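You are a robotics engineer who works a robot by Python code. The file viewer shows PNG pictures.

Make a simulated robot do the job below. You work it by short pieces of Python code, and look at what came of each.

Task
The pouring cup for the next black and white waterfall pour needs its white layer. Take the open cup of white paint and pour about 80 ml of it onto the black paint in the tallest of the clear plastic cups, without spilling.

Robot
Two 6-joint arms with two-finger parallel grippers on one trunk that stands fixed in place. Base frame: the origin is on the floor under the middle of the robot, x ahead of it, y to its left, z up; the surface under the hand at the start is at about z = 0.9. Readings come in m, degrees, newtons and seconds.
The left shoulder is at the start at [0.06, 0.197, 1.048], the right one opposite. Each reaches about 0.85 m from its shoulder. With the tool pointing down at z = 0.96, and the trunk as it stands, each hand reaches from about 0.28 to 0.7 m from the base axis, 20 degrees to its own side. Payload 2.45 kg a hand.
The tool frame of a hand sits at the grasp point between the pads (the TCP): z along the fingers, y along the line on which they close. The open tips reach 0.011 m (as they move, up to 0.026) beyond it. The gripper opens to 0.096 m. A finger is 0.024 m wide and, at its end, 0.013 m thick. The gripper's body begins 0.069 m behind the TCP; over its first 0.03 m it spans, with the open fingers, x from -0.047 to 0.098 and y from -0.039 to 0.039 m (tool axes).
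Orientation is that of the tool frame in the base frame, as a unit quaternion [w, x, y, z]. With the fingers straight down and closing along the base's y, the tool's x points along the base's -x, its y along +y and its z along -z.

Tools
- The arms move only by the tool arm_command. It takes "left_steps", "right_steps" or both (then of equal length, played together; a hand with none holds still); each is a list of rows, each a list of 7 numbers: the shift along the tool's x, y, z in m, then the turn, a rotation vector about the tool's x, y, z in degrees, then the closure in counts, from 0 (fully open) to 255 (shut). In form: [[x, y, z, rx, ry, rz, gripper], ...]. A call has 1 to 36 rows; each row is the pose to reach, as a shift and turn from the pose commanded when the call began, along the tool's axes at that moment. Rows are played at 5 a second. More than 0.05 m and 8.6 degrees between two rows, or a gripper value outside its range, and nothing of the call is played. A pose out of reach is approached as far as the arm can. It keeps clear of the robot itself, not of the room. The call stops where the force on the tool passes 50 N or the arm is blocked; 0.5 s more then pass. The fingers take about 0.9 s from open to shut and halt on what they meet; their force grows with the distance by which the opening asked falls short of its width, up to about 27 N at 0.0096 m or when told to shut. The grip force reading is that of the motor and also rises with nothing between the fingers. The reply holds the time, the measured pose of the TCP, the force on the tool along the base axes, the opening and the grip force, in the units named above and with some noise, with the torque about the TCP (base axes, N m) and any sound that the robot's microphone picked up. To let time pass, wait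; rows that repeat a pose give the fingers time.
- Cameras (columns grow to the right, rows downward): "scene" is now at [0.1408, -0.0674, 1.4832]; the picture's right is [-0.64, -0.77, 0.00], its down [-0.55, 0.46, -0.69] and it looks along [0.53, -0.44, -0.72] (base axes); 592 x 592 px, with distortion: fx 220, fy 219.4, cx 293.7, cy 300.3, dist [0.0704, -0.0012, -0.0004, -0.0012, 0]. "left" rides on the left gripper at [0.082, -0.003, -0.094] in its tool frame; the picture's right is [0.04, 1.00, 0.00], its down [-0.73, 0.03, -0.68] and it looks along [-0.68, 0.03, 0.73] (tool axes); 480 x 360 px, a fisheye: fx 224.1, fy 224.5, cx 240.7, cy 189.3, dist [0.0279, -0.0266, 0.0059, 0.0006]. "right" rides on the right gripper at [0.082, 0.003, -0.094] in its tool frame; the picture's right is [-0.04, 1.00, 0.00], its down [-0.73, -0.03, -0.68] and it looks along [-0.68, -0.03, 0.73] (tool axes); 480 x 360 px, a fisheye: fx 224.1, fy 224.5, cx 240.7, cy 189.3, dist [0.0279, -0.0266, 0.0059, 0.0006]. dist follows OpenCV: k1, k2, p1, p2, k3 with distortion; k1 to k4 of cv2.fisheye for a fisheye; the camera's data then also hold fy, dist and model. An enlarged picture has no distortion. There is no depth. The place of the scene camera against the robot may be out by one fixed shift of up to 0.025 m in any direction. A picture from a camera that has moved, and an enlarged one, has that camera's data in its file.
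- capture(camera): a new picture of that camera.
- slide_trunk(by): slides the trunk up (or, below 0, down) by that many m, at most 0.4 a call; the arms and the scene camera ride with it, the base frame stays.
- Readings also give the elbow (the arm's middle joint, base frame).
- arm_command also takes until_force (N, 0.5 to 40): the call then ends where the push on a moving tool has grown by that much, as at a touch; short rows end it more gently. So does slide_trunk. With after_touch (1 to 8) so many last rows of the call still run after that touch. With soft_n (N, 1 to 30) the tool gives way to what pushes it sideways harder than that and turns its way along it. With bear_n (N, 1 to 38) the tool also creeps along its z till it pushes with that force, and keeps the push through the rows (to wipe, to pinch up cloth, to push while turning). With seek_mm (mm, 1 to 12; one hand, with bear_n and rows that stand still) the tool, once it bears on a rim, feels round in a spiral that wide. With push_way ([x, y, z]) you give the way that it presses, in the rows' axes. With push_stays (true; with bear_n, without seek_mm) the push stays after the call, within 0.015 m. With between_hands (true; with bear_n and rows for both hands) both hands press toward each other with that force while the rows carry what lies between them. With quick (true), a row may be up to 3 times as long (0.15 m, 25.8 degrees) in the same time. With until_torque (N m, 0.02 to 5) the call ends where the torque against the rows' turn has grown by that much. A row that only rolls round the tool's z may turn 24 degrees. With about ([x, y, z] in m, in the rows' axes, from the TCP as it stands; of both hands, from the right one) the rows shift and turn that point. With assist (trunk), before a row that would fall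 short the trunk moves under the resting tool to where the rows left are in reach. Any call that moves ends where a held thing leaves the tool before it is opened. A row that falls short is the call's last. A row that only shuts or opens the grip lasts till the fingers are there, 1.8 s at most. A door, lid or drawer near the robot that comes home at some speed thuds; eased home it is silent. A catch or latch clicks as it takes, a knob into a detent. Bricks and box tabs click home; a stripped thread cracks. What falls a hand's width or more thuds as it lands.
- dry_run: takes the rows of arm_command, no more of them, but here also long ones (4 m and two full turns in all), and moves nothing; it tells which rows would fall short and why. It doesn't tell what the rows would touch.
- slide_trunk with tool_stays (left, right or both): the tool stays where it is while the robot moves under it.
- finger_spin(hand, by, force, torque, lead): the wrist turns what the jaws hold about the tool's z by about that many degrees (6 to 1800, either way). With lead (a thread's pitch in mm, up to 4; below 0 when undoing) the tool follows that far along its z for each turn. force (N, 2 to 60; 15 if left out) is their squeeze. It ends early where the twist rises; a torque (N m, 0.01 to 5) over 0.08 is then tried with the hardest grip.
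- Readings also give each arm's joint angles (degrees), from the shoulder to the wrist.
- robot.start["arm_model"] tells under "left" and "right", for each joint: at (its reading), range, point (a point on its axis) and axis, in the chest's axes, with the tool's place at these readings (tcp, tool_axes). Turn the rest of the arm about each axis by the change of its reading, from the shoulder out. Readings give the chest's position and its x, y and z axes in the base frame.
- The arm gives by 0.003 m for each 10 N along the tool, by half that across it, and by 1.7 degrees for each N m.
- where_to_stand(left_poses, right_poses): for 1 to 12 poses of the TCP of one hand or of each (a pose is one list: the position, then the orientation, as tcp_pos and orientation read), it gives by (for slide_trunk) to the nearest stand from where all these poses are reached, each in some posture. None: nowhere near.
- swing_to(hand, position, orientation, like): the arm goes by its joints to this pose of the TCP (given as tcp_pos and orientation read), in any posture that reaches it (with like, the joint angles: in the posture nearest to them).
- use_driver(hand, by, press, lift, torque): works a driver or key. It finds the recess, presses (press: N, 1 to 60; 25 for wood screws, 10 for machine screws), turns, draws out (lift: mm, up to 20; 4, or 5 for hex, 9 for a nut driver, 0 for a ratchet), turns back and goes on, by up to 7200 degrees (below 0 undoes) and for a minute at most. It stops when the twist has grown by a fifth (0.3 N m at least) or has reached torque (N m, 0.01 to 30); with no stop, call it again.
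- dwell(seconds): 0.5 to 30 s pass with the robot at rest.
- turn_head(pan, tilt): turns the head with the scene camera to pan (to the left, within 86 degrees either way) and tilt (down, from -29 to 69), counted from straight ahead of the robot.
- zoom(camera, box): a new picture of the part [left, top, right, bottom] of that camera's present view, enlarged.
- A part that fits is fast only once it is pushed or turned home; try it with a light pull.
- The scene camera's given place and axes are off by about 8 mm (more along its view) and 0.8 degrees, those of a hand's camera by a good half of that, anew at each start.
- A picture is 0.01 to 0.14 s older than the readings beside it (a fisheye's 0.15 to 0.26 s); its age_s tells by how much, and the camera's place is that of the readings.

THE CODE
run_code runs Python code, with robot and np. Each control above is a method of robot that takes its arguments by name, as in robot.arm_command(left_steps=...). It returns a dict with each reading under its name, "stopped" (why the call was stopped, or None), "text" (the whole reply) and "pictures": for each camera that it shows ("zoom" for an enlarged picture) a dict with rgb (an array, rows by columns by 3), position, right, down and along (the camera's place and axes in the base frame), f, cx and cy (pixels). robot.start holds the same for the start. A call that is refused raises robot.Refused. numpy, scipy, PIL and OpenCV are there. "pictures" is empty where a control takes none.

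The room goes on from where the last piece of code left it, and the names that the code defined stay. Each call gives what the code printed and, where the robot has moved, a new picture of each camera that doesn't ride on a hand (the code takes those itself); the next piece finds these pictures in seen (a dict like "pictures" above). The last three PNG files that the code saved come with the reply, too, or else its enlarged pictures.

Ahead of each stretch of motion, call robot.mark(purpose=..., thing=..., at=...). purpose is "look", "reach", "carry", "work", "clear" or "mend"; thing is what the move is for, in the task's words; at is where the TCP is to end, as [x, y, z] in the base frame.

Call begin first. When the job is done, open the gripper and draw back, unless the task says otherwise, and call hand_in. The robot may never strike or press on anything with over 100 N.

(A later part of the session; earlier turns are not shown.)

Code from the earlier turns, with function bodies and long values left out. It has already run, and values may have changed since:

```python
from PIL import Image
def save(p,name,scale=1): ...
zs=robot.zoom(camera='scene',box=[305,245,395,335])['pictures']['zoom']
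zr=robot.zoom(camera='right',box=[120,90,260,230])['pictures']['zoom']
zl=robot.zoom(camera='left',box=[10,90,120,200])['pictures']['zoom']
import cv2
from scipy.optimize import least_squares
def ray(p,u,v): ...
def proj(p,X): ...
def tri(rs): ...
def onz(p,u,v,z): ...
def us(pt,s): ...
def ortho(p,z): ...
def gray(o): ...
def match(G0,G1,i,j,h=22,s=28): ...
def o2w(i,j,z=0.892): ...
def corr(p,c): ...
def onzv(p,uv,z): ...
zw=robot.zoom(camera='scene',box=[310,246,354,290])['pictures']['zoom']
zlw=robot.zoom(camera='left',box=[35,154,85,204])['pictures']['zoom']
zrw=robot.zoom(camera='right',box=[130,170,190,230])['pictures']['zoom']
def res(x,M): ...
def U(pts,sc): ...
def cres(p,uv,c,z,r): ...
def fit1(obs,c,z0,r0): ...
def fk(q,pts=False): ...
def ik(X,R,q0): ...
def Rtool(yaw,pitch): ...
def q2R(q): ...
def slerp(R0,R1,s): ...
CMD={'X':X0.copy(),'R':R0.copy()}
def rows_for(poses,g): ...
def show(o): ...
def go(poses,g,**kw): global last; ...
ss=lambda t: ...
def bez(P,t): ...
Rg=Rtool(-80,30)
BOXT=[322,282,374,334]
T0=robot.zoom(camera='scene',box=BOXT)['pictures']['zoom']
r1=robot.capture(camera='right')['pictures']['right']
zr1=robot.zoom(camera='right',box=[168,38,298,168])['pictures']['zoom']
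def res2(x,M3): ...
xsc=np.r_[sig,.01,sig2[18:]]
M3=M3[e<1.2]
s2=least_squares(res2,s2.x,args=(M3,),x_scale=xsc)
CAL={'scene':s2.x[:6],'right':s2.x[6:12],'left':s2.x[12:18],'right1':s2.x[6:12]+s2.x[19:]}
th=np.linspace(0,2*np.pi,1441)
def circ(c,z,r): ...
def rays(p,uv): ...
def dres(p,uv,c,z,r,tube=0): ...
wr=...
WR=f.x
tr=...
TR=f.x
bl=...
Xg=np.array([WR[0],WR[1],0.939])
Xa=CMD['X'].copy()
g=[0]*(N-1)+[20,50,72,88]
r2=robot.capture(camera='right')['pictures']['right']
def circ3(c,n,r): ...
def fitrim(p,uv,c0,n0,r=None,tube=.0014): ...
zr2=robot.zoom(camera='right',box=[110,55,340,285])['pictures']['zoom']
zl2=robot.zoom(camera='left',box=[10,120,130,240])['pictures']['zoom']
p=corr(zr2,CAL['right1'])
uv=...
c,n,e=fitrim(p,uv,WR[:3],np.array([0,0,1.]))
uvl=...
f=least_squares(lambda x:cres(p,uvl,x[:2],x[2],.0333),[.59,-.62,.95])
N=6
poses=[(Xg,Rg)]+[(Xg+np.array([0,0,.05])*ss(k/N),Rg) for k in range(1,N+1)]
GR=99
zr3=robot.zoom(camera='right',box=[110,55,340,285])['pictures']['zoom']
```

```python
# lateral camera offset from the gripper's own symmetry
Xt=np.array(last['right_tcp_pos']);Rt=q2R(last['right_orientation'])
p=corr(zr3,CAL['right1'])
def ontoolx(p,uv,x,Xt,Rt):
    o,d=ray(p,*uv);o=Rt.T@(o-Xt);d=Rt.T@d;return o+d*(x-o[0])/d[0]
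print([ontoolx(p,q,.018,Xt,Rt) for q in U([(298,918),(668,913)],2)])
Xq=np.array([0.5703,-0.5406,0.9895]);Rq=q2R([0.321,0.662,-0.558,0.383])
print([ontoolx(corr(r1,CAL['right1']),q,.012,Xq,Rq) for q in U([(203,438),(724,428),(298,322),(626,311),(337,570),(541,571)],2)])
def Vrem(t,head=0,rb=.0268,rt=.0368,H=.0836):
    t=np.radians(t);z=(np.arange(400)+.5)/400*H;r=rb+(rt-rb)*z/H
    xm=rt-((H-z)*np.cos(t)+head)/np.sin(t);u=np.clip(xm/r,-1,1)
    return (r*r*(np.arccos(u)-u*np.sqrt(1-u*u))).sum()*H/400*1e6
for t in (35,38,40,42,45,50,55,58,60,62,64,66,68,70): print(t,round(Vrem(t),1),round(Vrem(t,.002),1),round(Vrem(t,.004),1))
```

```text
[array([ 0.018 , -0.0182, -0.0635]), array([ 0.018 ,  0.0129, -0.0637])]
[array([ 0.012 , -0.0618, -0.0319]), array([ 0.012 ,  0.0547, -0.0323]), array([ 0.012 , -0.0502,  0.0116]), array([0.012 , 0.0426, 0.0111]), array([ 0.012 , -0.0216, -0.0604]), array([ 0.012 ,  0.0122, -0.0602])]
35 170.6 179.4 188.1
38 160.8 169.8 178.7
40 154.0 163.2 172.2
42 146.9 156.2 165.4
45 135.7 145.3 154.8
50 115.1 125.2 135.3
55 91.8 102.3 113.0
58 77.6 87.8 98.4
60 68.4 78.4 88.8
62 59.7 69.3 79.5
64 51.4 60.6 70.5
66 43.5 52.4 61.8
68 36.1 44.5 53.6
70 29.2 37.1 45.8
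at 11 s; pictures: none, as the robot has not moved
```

```python
def res3(x):
    pc=corr(r1,x[6:12])
    ys_=[ontoolx(pc,q,.012,Xq,Rq)[1] for q in U([(203,438),(724,428),(298,322),(626,311)],2)]
    return np.r_[res2(x,M3),np.mean(ys_)/.0005]
s3=least_squares(res3,s2.x,x_scale=xsc)
print(s3.x[:18].reshape(3,6),s3.x[18:])
CAL={'scene':s3.x[:6],'right':s3.x[6:12],'left':s3.x[12:18],'right1':s3.x[6:12]+s3.x[19:]};ZT=s3.x[18]
cs2,cr2,cl2=corr(zs,CAL['scene']),corr(zr,CAL['right']),corr(zl,CAL['left']);cT=corr(T0,CAL['scene'])
tr=[(p_,t_[1]) for p_,t_ in zip((cs2,cr2,cl2,cT),tr)]
f=least_squares(lambda x:np.concatenate([dres(p,uv,x[:2],x[2],x[3],.0014) for p,uv in tr]),TR,diff_step=1e-4);print('tall rim',f.x,f.fun.std());TR=f.x
bl=[(cT,bl[0][1]),(cr2,bl[1][1])];print('black level',fit1(bl,TR[:2],.92,.03))
wr=[(corr(p_,CAL[k]),t_[1]) for p_,k,t_ in zip((zw,zlw,zrw,zr1),('scene','left','right','right1'),wr)]
f=least_squares(lambda x:np.concatenate([dres(p,uv,x[:2],x[2],x[3],.0014) for p,uv in wr]),WR,diff_step=1e-4);print('white rim',f.x,f.fun.std());WR=f.x
# cup in the tool frame
up_t=Rg.T@np.array([0,0,1.]);fw_t=np.array([up_t[2]*-1,0,up_t[0]])
rim_t=np.array([.0343,0,-.0218]);lip_t=rim_t+.0385*fw_t
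print(up_t,fw_t,lip_t)
hh=np.linspace(0,.089,30);aa=np.linspace(0,2*np.pi,72)
cup_t=np.array([rim_t-h*up_t+((.038-.0107*h/.089) if h>0 else .04)*(np.cos(a)*fw_t+np.sin(a)*np.array([0,1,0])) for h in hh for a in aa])
fing_t=np.array([[x,y,z] for x in(-.012,.012) for y in(-.047,-.032,.032,.047) for z in (.022,0)])
PY=-122;dv=np.array([np.cos(np.radians(PY)),np.sin(np.radians(PY)),0])
def pourpose(t):
    R=Rtool(PY,30+t)
    s_=np.interp(t,[0,30,40,50,60,70],[-.06,-.028,-.02,-.016,-.014,-.013])
    h=np.interp(t,[0,30,40,50,60,70],[.06,.05,.044,.037,.03,.025])
    return (TR[:3]+s_*dv+[0,0,h]-R@lip_t,R)
def clear(X,R):
    P=np.r_[cup_t,fing_t]@R.T+X
    rr=np.hypot(P[:,0]-TR[0],P[:,1]-TR[1]);dz=P[:,2]-TR[2]
    return np.hypot(rr-TR[3],dz).min()-.0015
for t in (0,10,20,30,35,40,45,50,55,60,65): print(t,pourpose(t)[0],round(clear(*pourpose(t)),4))
Xe,Re=pourpose(28);Xa=CMD['X'].copy();N=26;poses=[]
for k in range(1,N+1):
    u=ss(k/N)
    x=bez([Xa,Xa+[-.01,.03,.06],Xe-.08*dv+[0.01,-.01,.0],Xe],u)
    tilt=28*ss(np.clip((k/N-.5)/.5,0,1))
    poses.append((x,Rtool(-80+(PY+80)*ss(min(1,k/N/.9)),30+tilt)))
print([round(clear(*p_),3) for p_ in poses])
print(robot.dry_run(right_steps=rows_for(poses+[pourpose(t) for t in (35,42,50,58,65)],GR))['text'])
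```

```text
[[-0.0034 -0.0032 -0.0002  0.0006 -0.0052  0.0108]
 [ 0.0057 -0.0017  0.0014 -0.009   0.0008  0.0013]
 [ 0.0041  0.0027 -0.0065  0.0079  0.0017 -0.0006]] [ 0.8978 -0.0009  0.0012 -0.0018  0.0014  0.0013  0.0006]
tall rim [ 0.3931 -0.4824  1.0177  0.0455] 0.00044512026227304873
black level (array([0.9348, 0.0344]), np.float64(0.0005956401393578812))
white rim [ 0.5854 -0.6223  0.9859  0.038 ] 0.00045205832816559103
[ 0.866  0.    -0.5  ] [0.5   0.    0.866] [0.0535 0.     0.0115]
0 [ 0.4444 -0.4004  1.0371] 0.0206
10 [ 0.4422 -0.4039  1.0408] 0.0191
20 [ 0.4393 -0.4086  1.0455] 0.0171
30 [ 0.4356 -0.4145  1.051 ] 0.015
35 [ 0.4342 -0.4168  1.0526] 0.0144
40 [ 0.4325 -0.4195  1.0543] 0.0137
45 [ 0.4317 -0.4208  1.0555] 0.0139
50 [ 0.4306 -0.4224  1.0568] 0.0139
55 [ 0.4299 -0.4236  1.0581] 0.0142
60 [ 0.4289 -0.4252  1.0593] 0.0142
65 [ 0.428  -0.4266  1.0614] 0.0152
[np.float64(0.155), np.float64(0.154), np.float64(0.152), np.float64(0.149), np.float64(0.145), np.float64(0.137), np.float64(0.126), np.float64(0.112), np.float64(0.097), np.float64(0.082), np.float64(0.067), np.float64(0.054), np.float64(0.04), np.float64(0.031), np.float64(0.029), np.float64(0.031), np.float64(0.034), np.float64(0.036), np.float64(0.034), np.float64(0.032), np.float64(0.029), np.float64(0.025), np.float64(0.021), np.float64(0.018), np.float64(0.016), np.float64(0.015)]
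every row is in reach
at 11 s; pictures: scene
```

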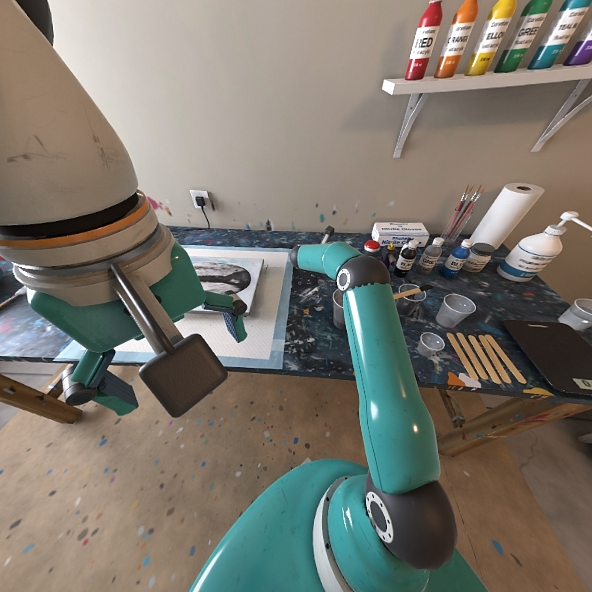

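```python
robot.mark(purpose='carry',thing='open cup of white paint',at=Xe.tolist())
o=go(poses,GR)
r4=robot.capture(camera='right')['pictures']['right']; save(r4,'r.png',2)
zr4=robot.zoom(camera='right',box=[110,55,340,285])['pictures']['zoom']; save(zr4,'zr.png',2)
zs4=robot.zoom(camera='scene',box=[280,235,385,340])['pictures']['zoom']; save(zs4,'zs.png',1.6)
```

```text
{'stopped': None, 'time': 16.4, 'right_tcp_pos': [0.4377, -0.4155, 1.05], 'right_orientation': [-0.239, -0.466, 0.841, -0.135], 'right_ft_force': [-0.3, -0.8, -0.7], 'right_moment': [0.03, -0.02, -0.01], 'right_width': 0.0635, 'right_grasp_force': 11.7, 'right_joint angles': [6.0, 23.1, 0.0, 89.4, -47.8, 86.5, -49.3], 'chest position': [0.0005, -0.0005, 1.0492]}
err [ 0.0013 -0.0023  0.0002] [-0.0177 -0.281   0.0529]
at 17 s; pictures: scene, r.png, zr.png, zs.png
```

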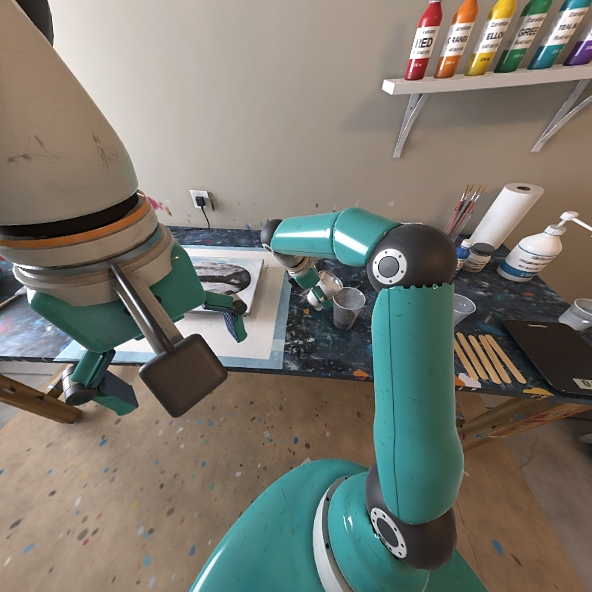

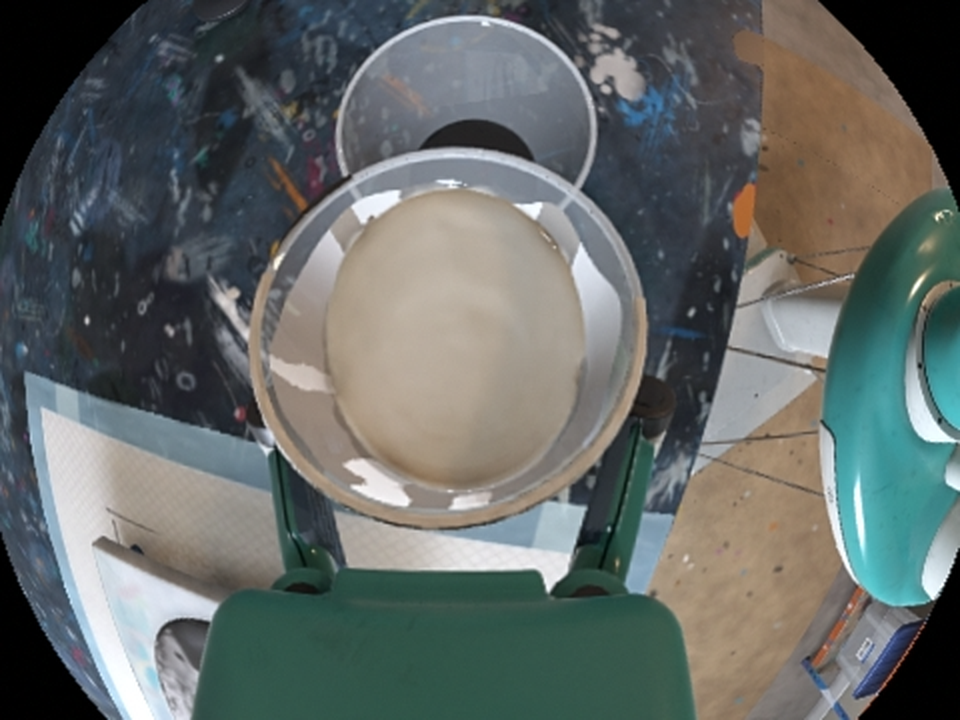

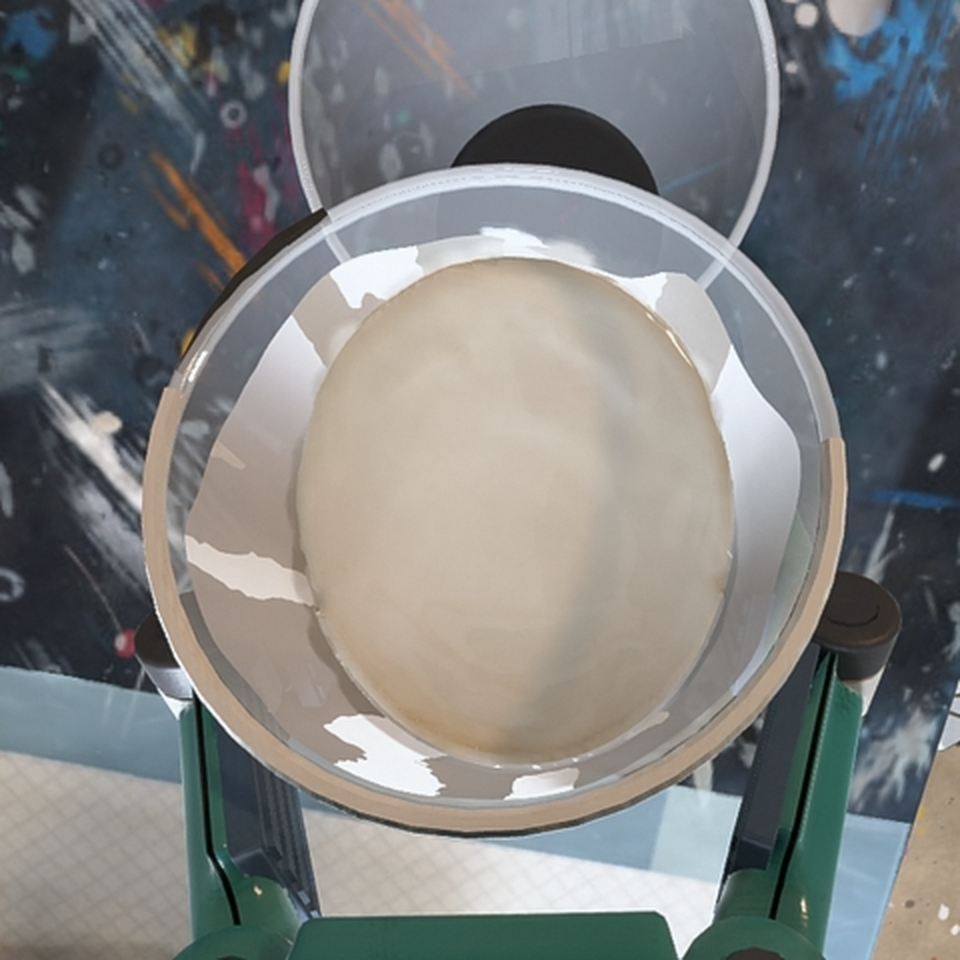

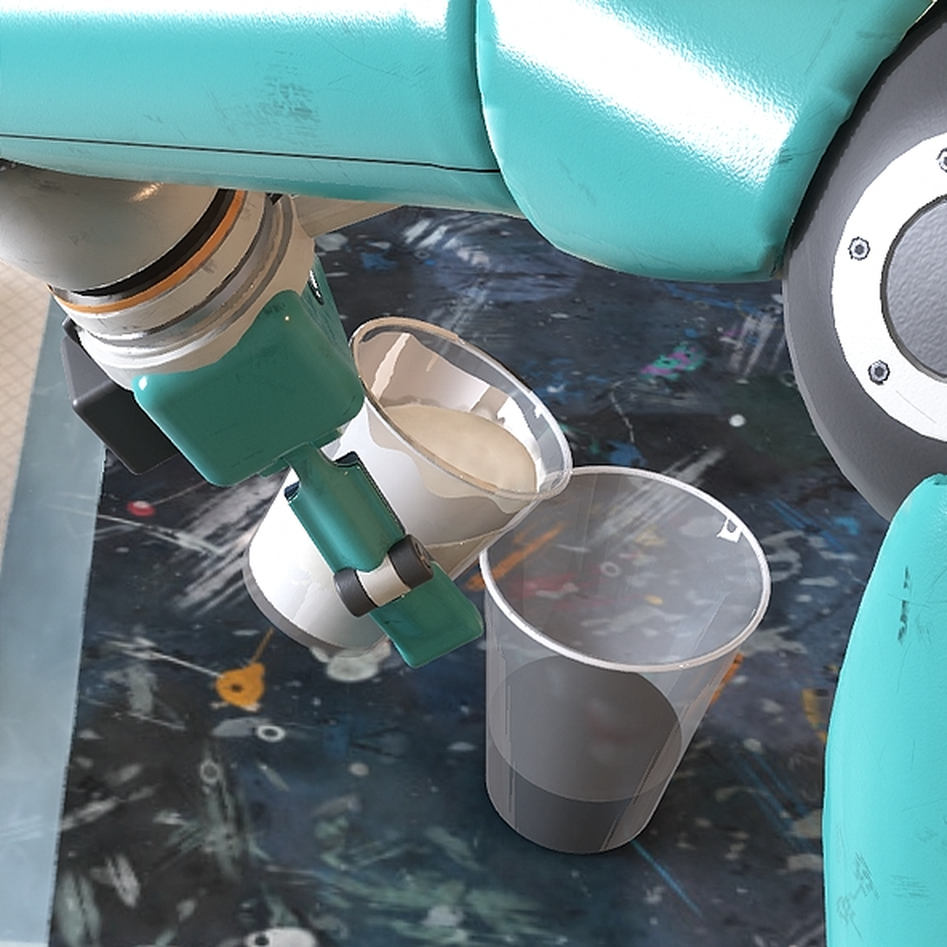

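```python
Xt=np.array(last['right_tcp_pos']);Rt=q2R(last['right_orientation'])
p=corr(zr4,CAL['right'])
uv=U([(141,520),(163,390),(400,180),(520,163),(640,186),(755,262),(826,375),(848,490),(811,640),(715,765),(600,827),(490,840),(360,818),(243,748),(168,645)],2)
c,n,e=fitrim(p,uv,Xt+Rt@rim_t,Rt@up_t,r=.0375);print(c,n,e,Rt.T@(c-Xt),np.degrees(np.arccos(n[2])))
pf=corr(r4,CAL['right'])
uvt=U([(336,135),(360,68),(410,28),(475,15),(540,36),(585,85),(598,135),(583,186)],2)
ct,nt,e=fitrim(pf,uvt,TR[:3],np.array([0,0,1.]),r=.0456);print(ct,nt,e)
dd=np.array([ray(pf,*q)[1] for q in uvt])
def F(x):
    W=pf['position']+dd*((x[2]-pf['position'][2])/dd[:,2])[:,None]
    return np.hypot(W[:,0]-x[0],W[:,1]-x[1])-.047
ct=least_squares(F,TR[:3]).x;print(ct)
C=circ3(c,n,.038);lip=C[C[:,2].argmin()];sv=np.cross([0,0,1],dv)
print('lip rel',(lip-ct)@dv,(lip-ct)@sv,(lip-ct)[2])
def overlay(p,curves,name,sc=1.6):
    im=cv2.resize(np.asarray(p['rgb']).astype('uint8'),None,fx=sc,fy=sc,interpolation=cv2.INTER_CUBIC)
    for C,col in curves:
        uv=(proj(p,C)+.5)*sc-.5
        for q in uv[::24]: cv2.circle(im,(int(round(q[0])),int(round(q[1]))),1,col,-1)
    Image.fromarray(im).save(name)
overlay(corr(zs4,CAL['scene']),[(C,(255,0,0)),(circ(TR,TR[2],TR[3]),(0,255,0)),(circ3(Xt+Rt@(rim_t-.088*up_t),Rt@up_t,.0274),(255,0,0))],'zs.png')
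```

```text
[ 0.4282 -0.4293  1.0895] [-0.2003 -0.335   0.9207] 0.0001741527810046975 [ 0.0351  0.0006 -0.0247] 22.97099006681372
[ 0.3917 -0.4821  1.015 ] [-0.0133  0.045   0.9989] 0.00021137210468705943
[ 0.3921 -0.4826  1.0162]
lip rel -0.029386759611881315 0.0030027168296518163 0.05849614523551083
at 17 s; pictures: zs.png
```

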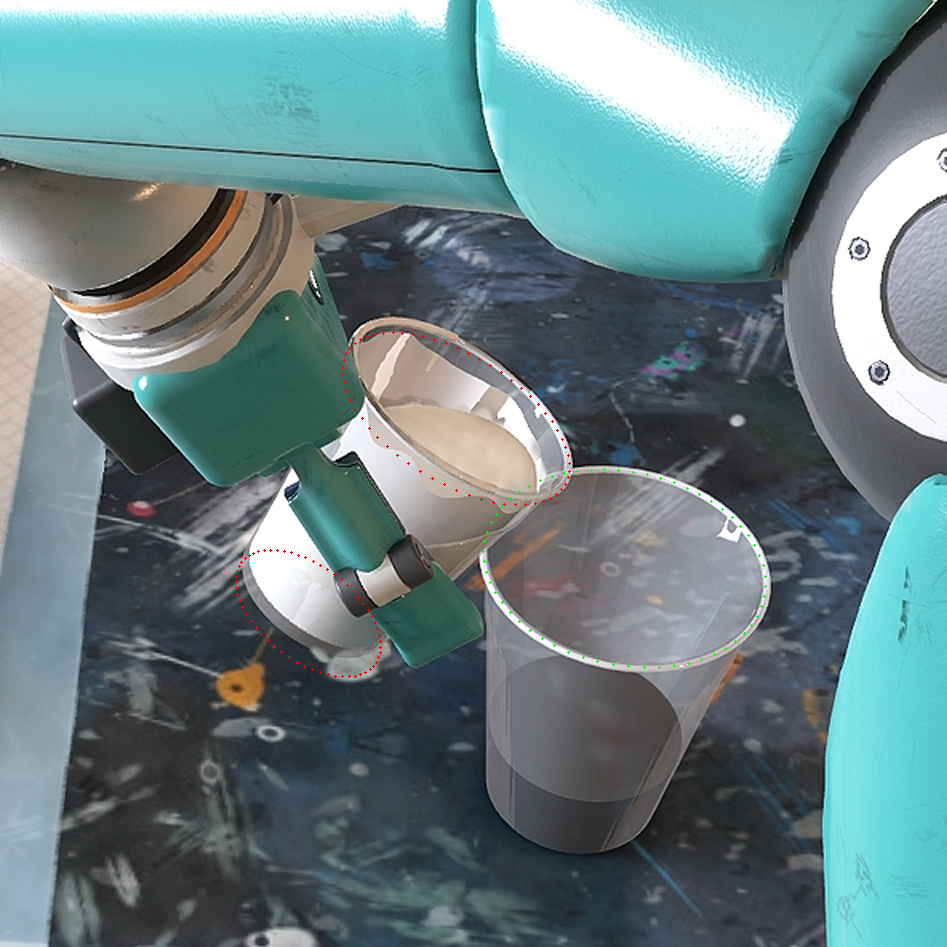

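```python
def pourpose(t):
    R=Rtool(PY,30+t)
    s_=np.interp(t,[0,28,38,45,55,60,70],[-.06,-.030,-.019,-.016,-.014,-.013,-.012])
    h=np.interp(t,[0,30,40,50,60,70],[.06,.05,.044,.037,.03,.025])
    l_=np.interp(t,[28,38],[0,-.002])
    return (TR[:3]+s_*dv+l_*sv+[0,0,h]-R@lip_t,R)
ts=[29,31,33.5,36,38.5,41,43,44.7,46.2,47.6,48.9,50.1,51.2,52.3,53.3,54.3,55.2,56]
print(min(clear(*pourpose(t)) for t in ts))
robot.mark(purpose='work',thing='pour white paint into the tallest clear cup',at=pourpose(56)[0].tolist())
o=go([pourpose(t) for t in ts],GR)
zs5=robot.zoom(camera='scene',box=[295,250,385,340])['pictures']['zoom']
T1=robot.zoom(camera='scene',box=BOXT)['pictures']['zoom']
r5=robot.capture(camera='right')['pictures']['right']
save(r5,'r.png',2); save(zs5,'zs.png',1.6); save(T1,'t.png',1.6)
```

```text
0.012251821193961033
{'stopped': None, 'time': 21.2, 'right_tcp_pos': [0.4273, -0.4249, 1.0578], 'right_orientation': [-0.031, -0.485, 0.874, -0.016], 'right_ft_force': [-0.5, 0.2, -1.5], 'right_moment': [-0.02, 0.0, -0.01], 'right_width': 0.0635, 'right_grasp_force': 11.0, 'right_joint angles': [18.1, 12.9, 0.0, 90.2, -24.0, 73.0, -69.5], 'chest position': [0.0003, -0.0005, 1.0492]}
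err [-0.0002 -0.0012 -0.0005] [0.0672 0.1    0.0493]
at 21 s; pictures: scene, r.png, zs.png, t.png
```

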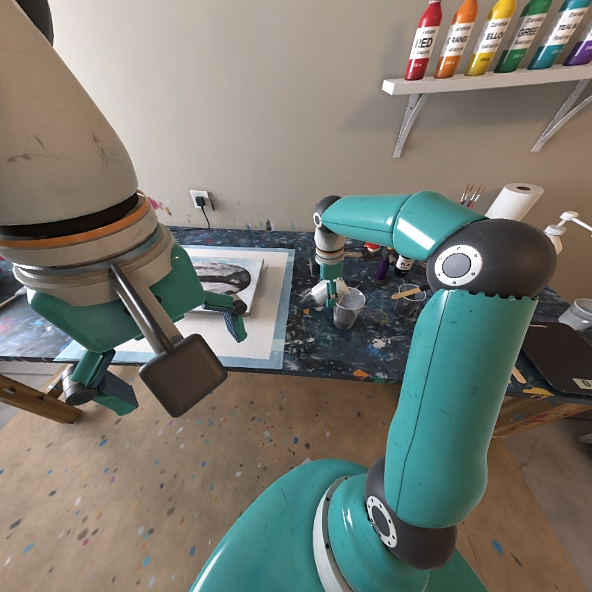

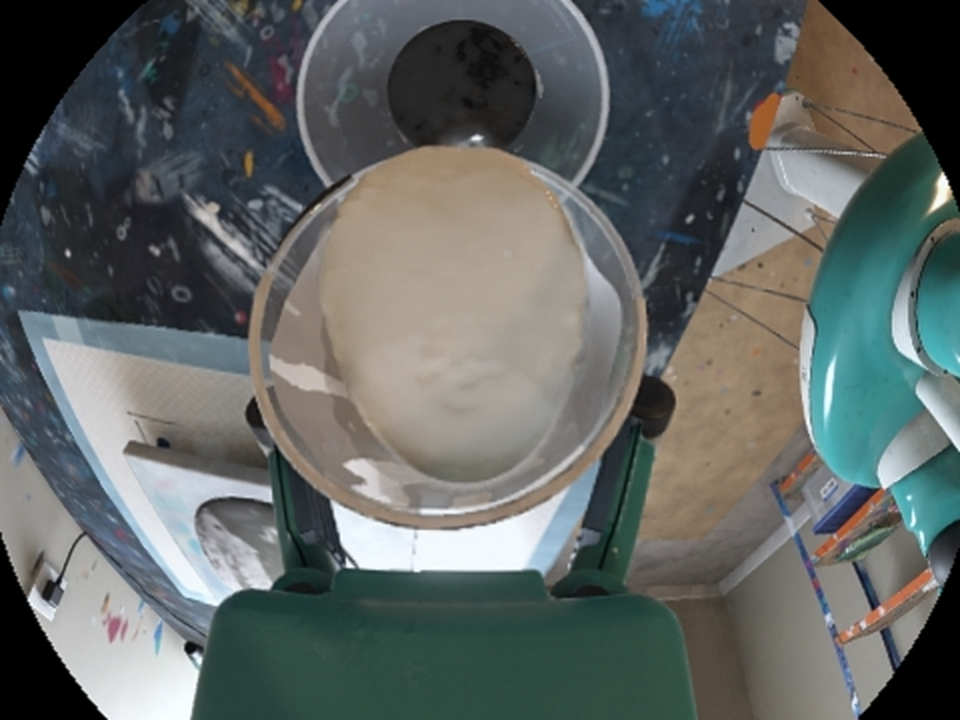

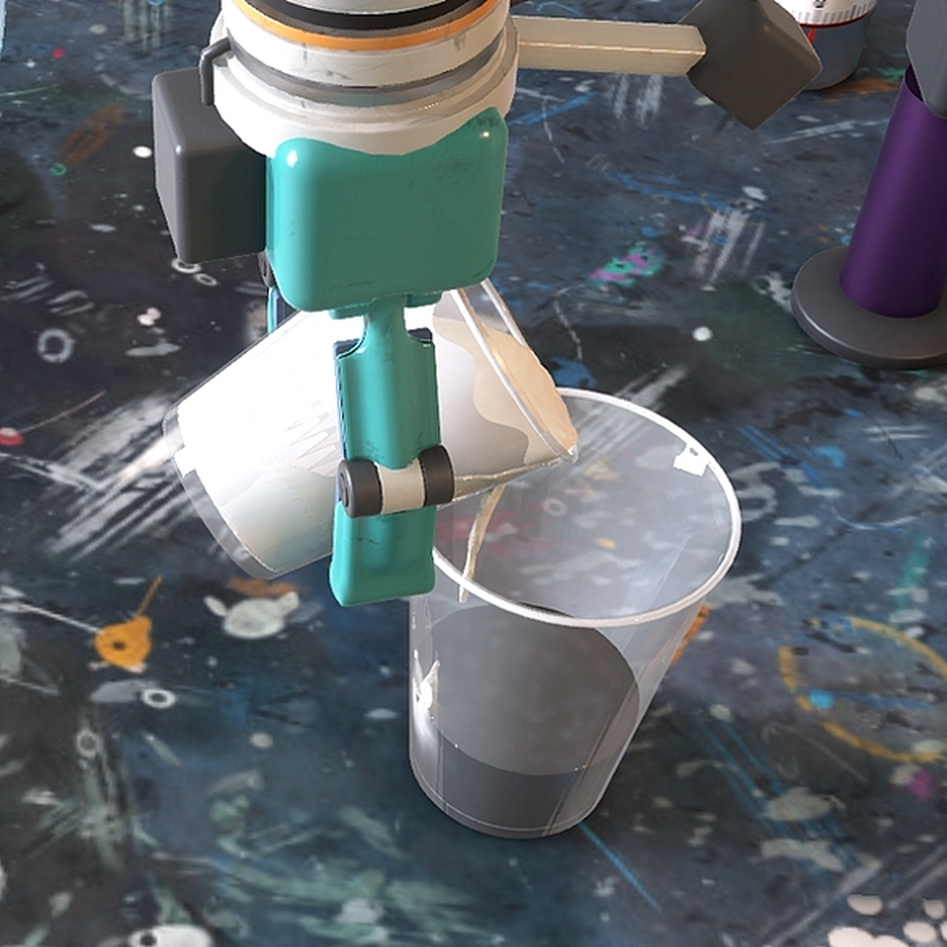

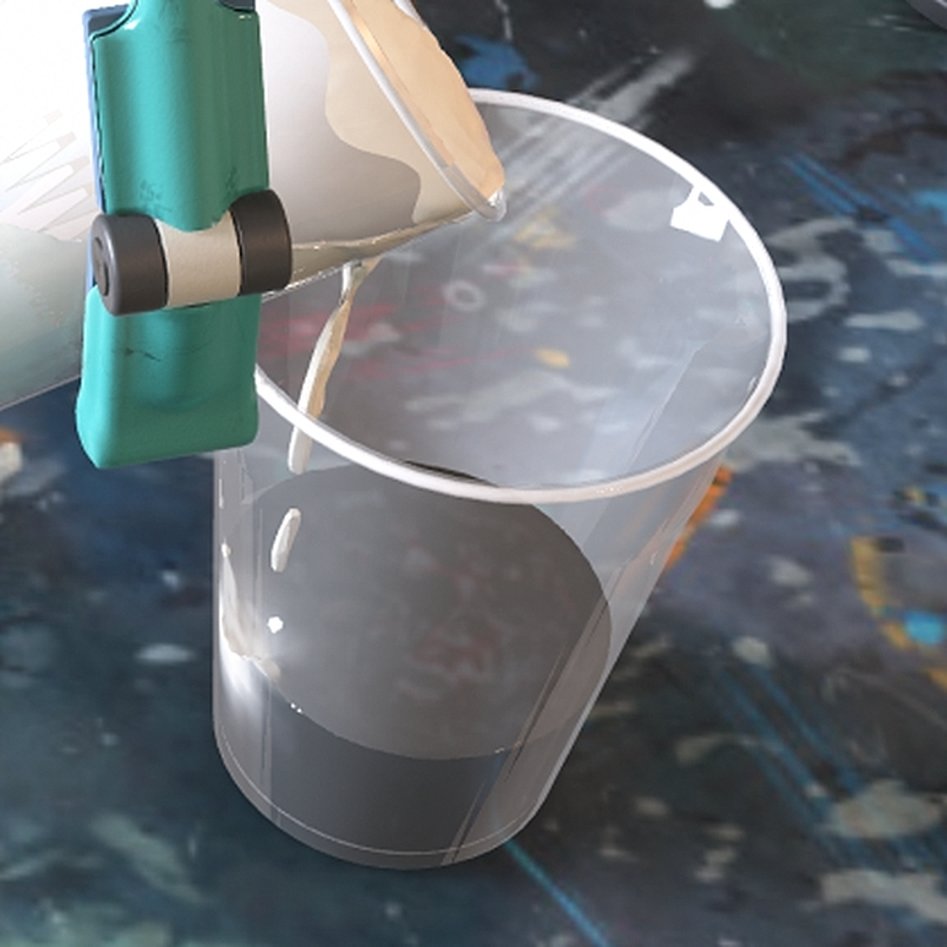

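```python
def pp(t,s_,h,l_=-.002):
    R=Rtool(PY,30+t);return (TR[:3]+s_*dv+l_*sv+[0,0,h]-R@lip_t,R)
robot.mark(purpose='work',thing='pour white paint into the tallest clear cup',at=pp(56,.008,.040)[0].tolist())
o=go([pp(56,-.008,.036),pp(56,0,.039),pp(56,.006,.040),pp(56,.008,.040)],GR)
def look():
    global zs5,T1,r5
    zs5=robot.zoom(camera='scene',box=[295,250,385,340])['pictures']['zoom']
    a=robot.zoom(camera='scene',box=BOXT);T1=a['pictures']['zoom']
    b=robot.capture(camera='right');r5=b['pictures']['right'];print(a.get('time'),b.get('time'))
    for p_,n_,s_ in ((r5,'r.png',2),(zs5,'zs.png',1.6),(T1,'t.png',1.6)):
        cv2.imwrite(n_,cv2.resize(np.asarray(p_['rgb']).astype('uint8')[...,::-1],None,fx=s_,fy=s_,interpolation=cv2.INTER_CUBIC),[cv2.IMWRITE_PNG_COMPRESSION,1])
look()
```

```text
{'stopped': None, 'time': 22.3, 'right_tcp_pos': [0.4158, -0.4436, 1.0644], 'right_orientation': [-0.031, -0.485, 0.874, -0.017], 'right_ft_force': [0.4, 0.2, -0.9], 'right_moment': [0.01, 0.03, -0.02], 'right_width': 0.0635, 'right_grasp_force': 11.7, 'right_joint angles': [20.7, 11.6, 0.0, 89.3, -23.6, 73.8, -72.9], 'chest position': [0.0006, -0.0005, 1.0492]}
err [-0.0001 -0.0014 -0.0011] [-0.033   0.0445  0.0528]
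None None
at 22 s; pictures: scene, r.png, zs.png, t.png
```

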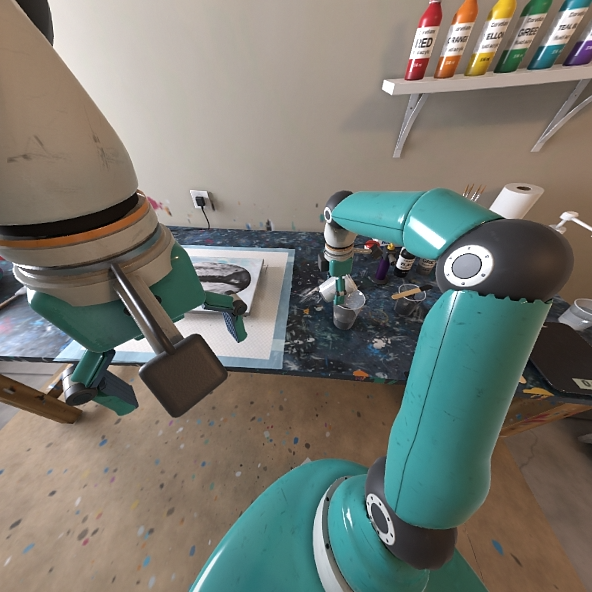

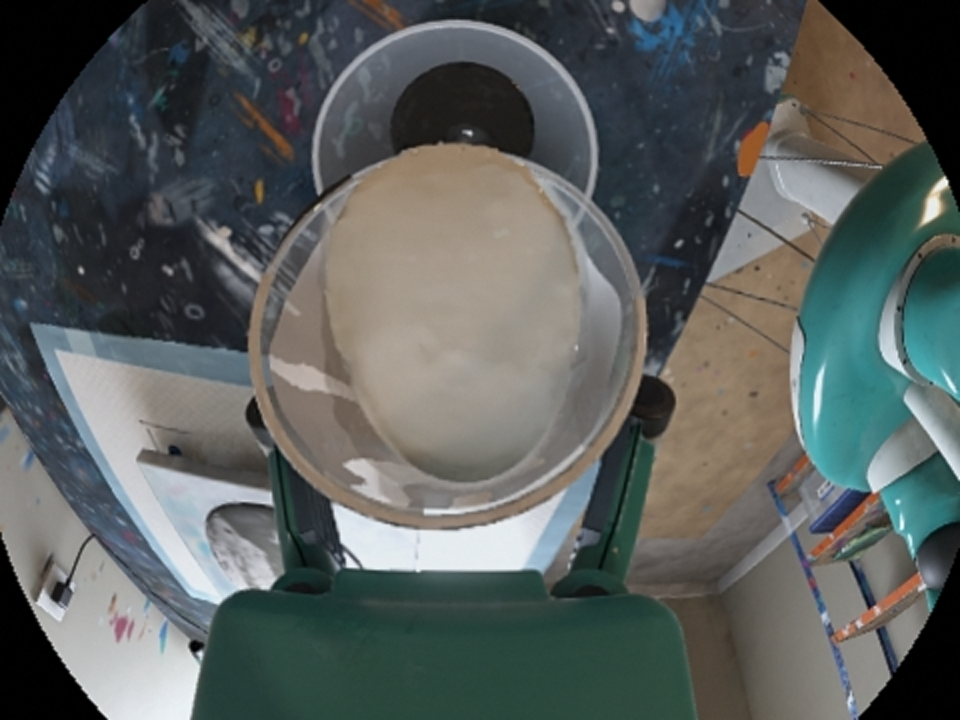

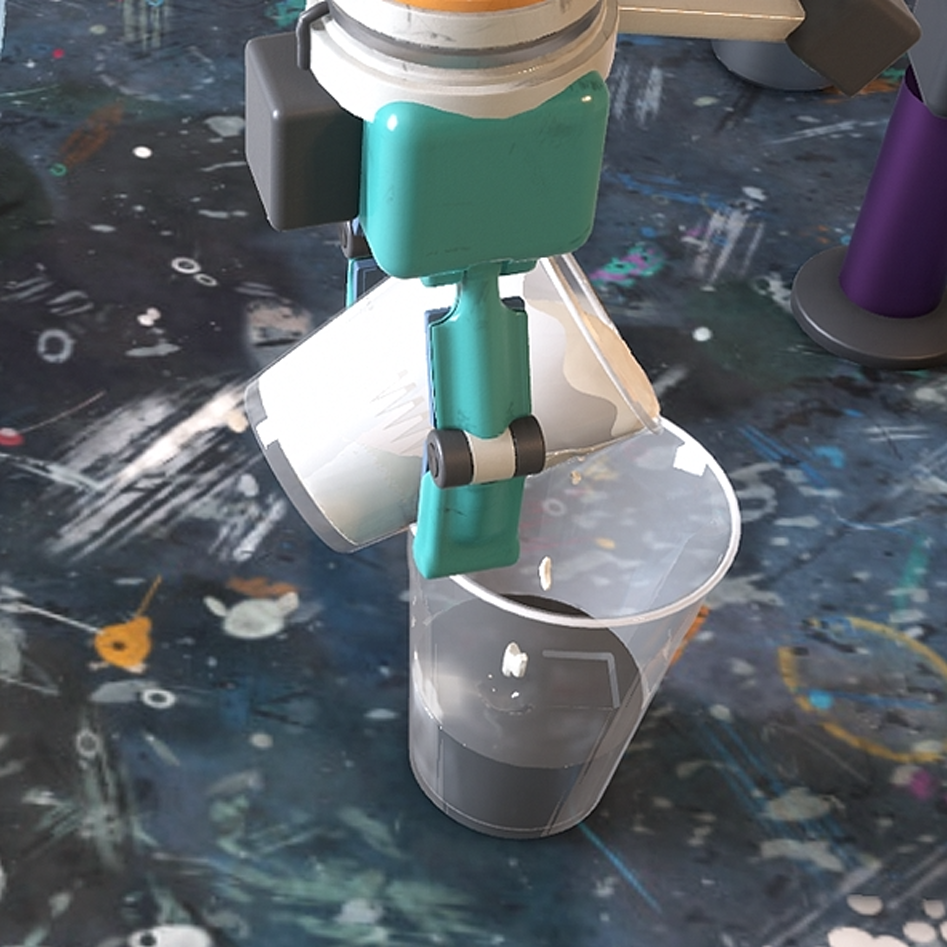

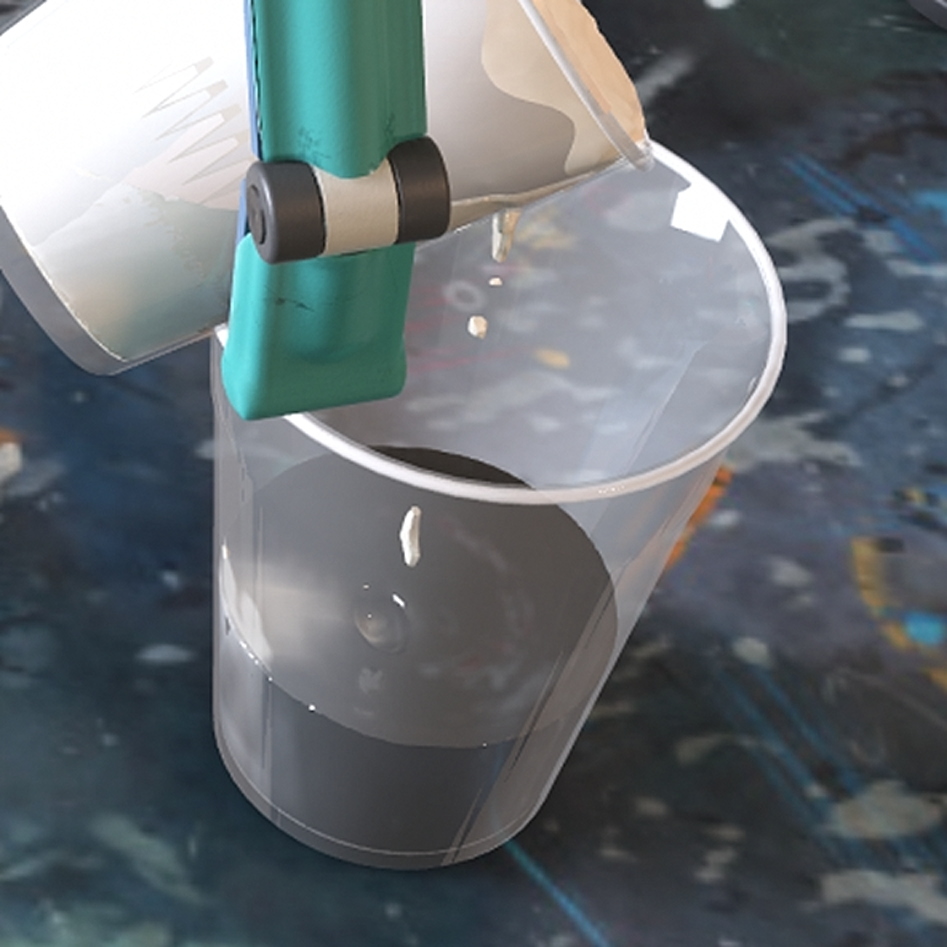

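```python
hT=lambda t:np.interp(t,[56,62,68,74],[.040,.034,.029,.025])
robot.mark(purpose='work',thing='pour white paint into the tallest clear cup',at=pp(61,.008,hT(61))[0].tolist())
o=go([pp(t,.008,hT(t)) for t in (57,58,59,59.8,60.4,61)],GR)
look()
z0,r0,sl=.9348,.0344,.1167
for dz in (0,.005,.01,.0125,.015,.0175,.02,.0225):
    r_=r0+sl*dz;uv=(proj(cT,circ(TR,z0+dz,r_))+.5)*1.6-.5
    print(dz,round(np.pi*dz*(r0*r0+r0*r_+r_*r_)/3*1e6,1),uv[uv[:,1].argmax()].round(1),uv[uv[:,1].argmin()].round(1))
```

```text
{'stopped': None, 'time': 23.7, 'right_tcp_pos': [0.4163, -0.4442, 1.0646], 'right_orientation': [0.007, -0.485, 0.874, 0.004], 'right_ft_force': [-0.1, -0.2, -1.3], 'right_moment': [0.0, 0.01, 0.01], 'right_width': 0.0638, 'right_grasp_force': 11.2, 'right_joint angles': [23.5, 10.9, 0.0, 89.2, -18.3, 72.4, -77.3], 'chest position': [0.0005, -0.0005, 1.0492]}
err [ 0.0008 -0.0013 -0.0006] [-0.0582  0.05    0.0536]
None None
0 0.0 [439.  763.9] [381.3 466.3]
0.005 18.9 [444.2 748.7] [384.9 445.7]
0.01 38.5 [449.4 733.2] [388.6 424.9]
0.0125 48.5 [452.1 725.4] [390.4 414.4]
0.015 58.7 [454.8 717.6] [392.3 403.9]
0.0175 69.0 [457.4 709.7] [394.1 393.4]
0.02 79.5 [460.1 701.8] [396.  382.8]
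0.0225 90.2 [462.9 693.8] [397.8 372.1]
at 24 s; pictures: scene, r.png, zs.png, t.png
```

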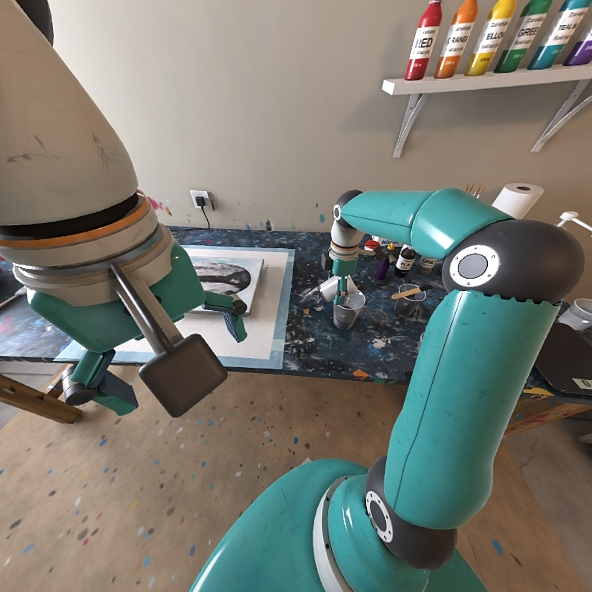

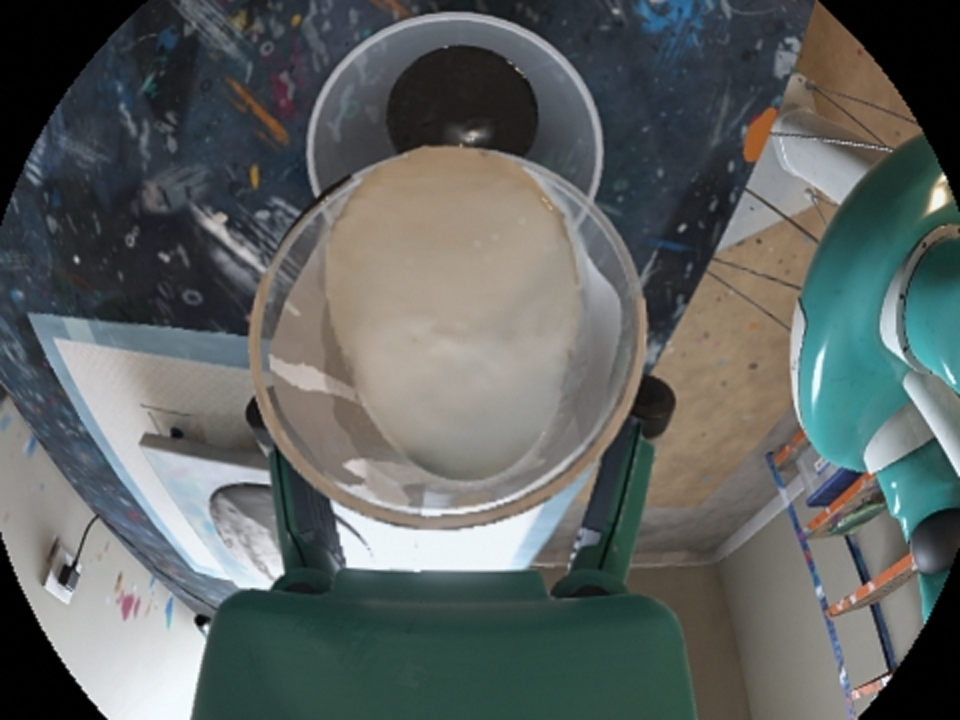

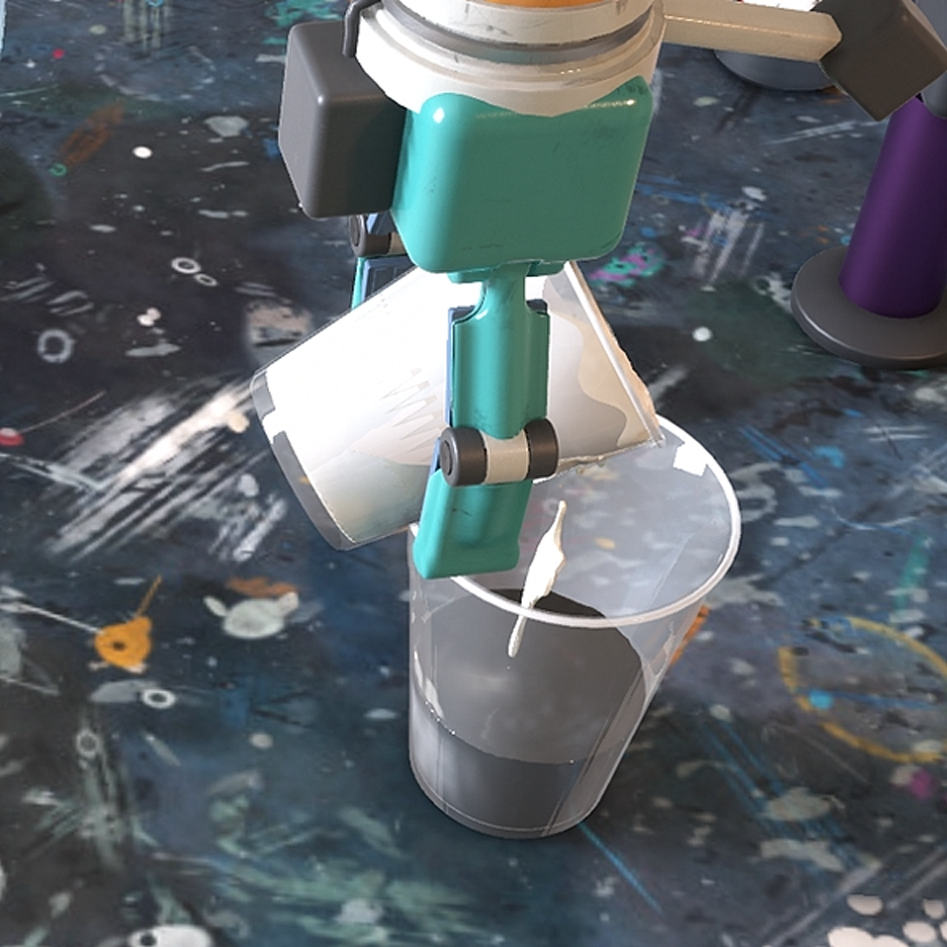

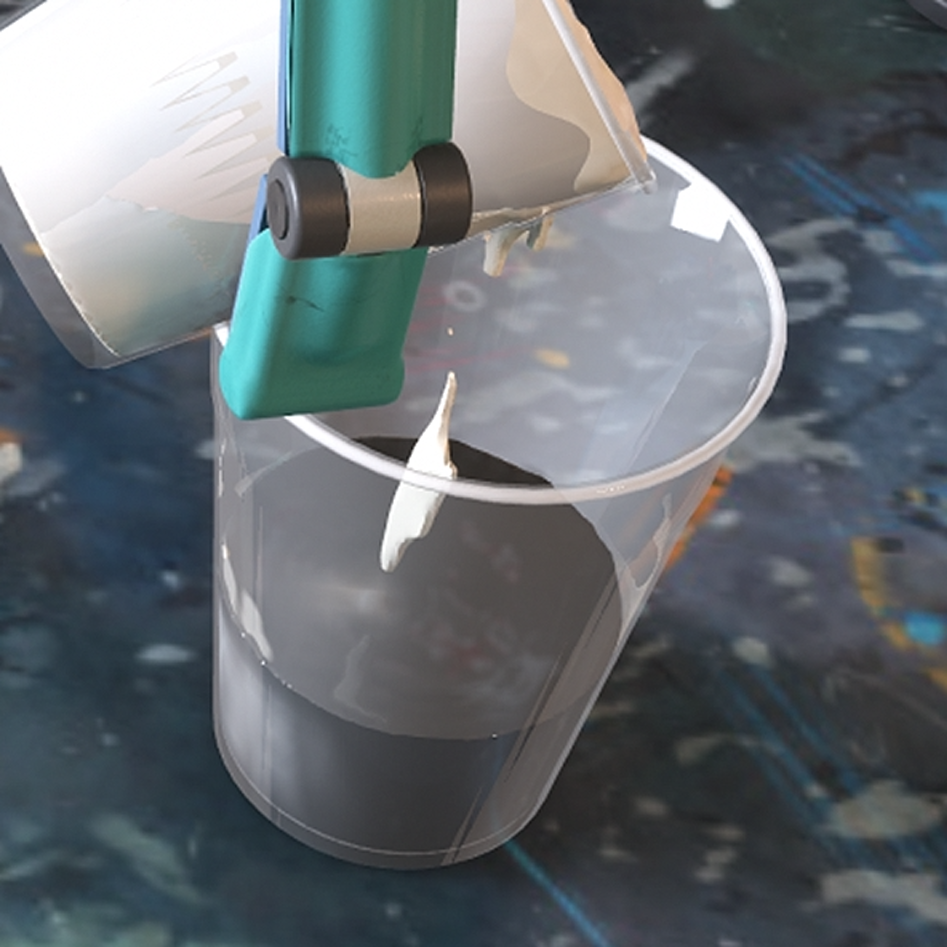

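```python
def srcvol(p,uvs,o):
    Xt=np.array(o['right_tcp_pos']);Rt=q2R(o['right_orientation']);p=corr(p,CAL['right'])
    c=Xt+Rt@np.array([.035,0,-.0235]);n=Rt@up_t;t=np.degrees(np.arccos(n[2]))
    lipz=c[2]-.0368*np.sin(np.radians(t));out=[]
    for q in uvs:
        oo,d=ray(p,*q);L=np.arange(.05,.2,.0002);P=oo+L[:,None]*d-c
        h=P@n;rr=np.linalg.norm(P-h[:,None]*n,axis=1)
        ins=(h<0)&(h>-.0836)&(rr<.0364+h*.1196)
        if ins.any():
            k=np.where(ins)[0][-1];hd=P[k,2]+c[2]-lipz;out.append((round(float(h[k]),3),round(float(hd),4),round(float(Vrem(t,hd)))))
    return round(t,1),out
prev=(r5,last)
robot.mark(purpose='work',thing='pour white paint into the tallest clear cup',at=pp(66,.008,hT(66))[0].tolist())
o=go([pp(t,.008,hT(t)) for t in (61.8,62.6,63.4,64.1,64.8,65.4,66)],GR)
look()
print(srcvol(prev[0],U([(460,479),(327,260),(581,280),(380,430),(540,435),(345,350),(570,360)],2),prev[1]))
```

```text
{'stopped': None, 'time': 25.6, 'right_tcp_pos': [0.4159, -0.4467, 1.0657], 'right_orientation': [0.045, -0.486, 0.873, 0.023], 'right_ft_force': [-0.4, 0.9, -1.1], 'right_moment': [0.04, 0.0, 0.0], 'right_width': 0.0638, 'right_grasp_force': 10.9, 'right_joint angles': [26.5, 10.4, 0.0, 88.6, -12.7, 71.5, -82.1], 'chest position': [0.0005, -0.0006, 1.0492]}
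err [ 0.0011 -0.0027  0.0002] [-0.2888 -0.0618  0.1987]
None None
(np.float64(60.9), [(-0.084, 0.0122, 129), (-0.01, 0.009, 111), (-0.016, 0.0109, 122), (-0.064, 0.0093, 113), (-0.079, 0.0022, 75), (-0.036, 0.0075, 103), (-0.042, 0.0076, 104)])
at 26 s; pictures: scene, r.png, zs.png, t.png
```

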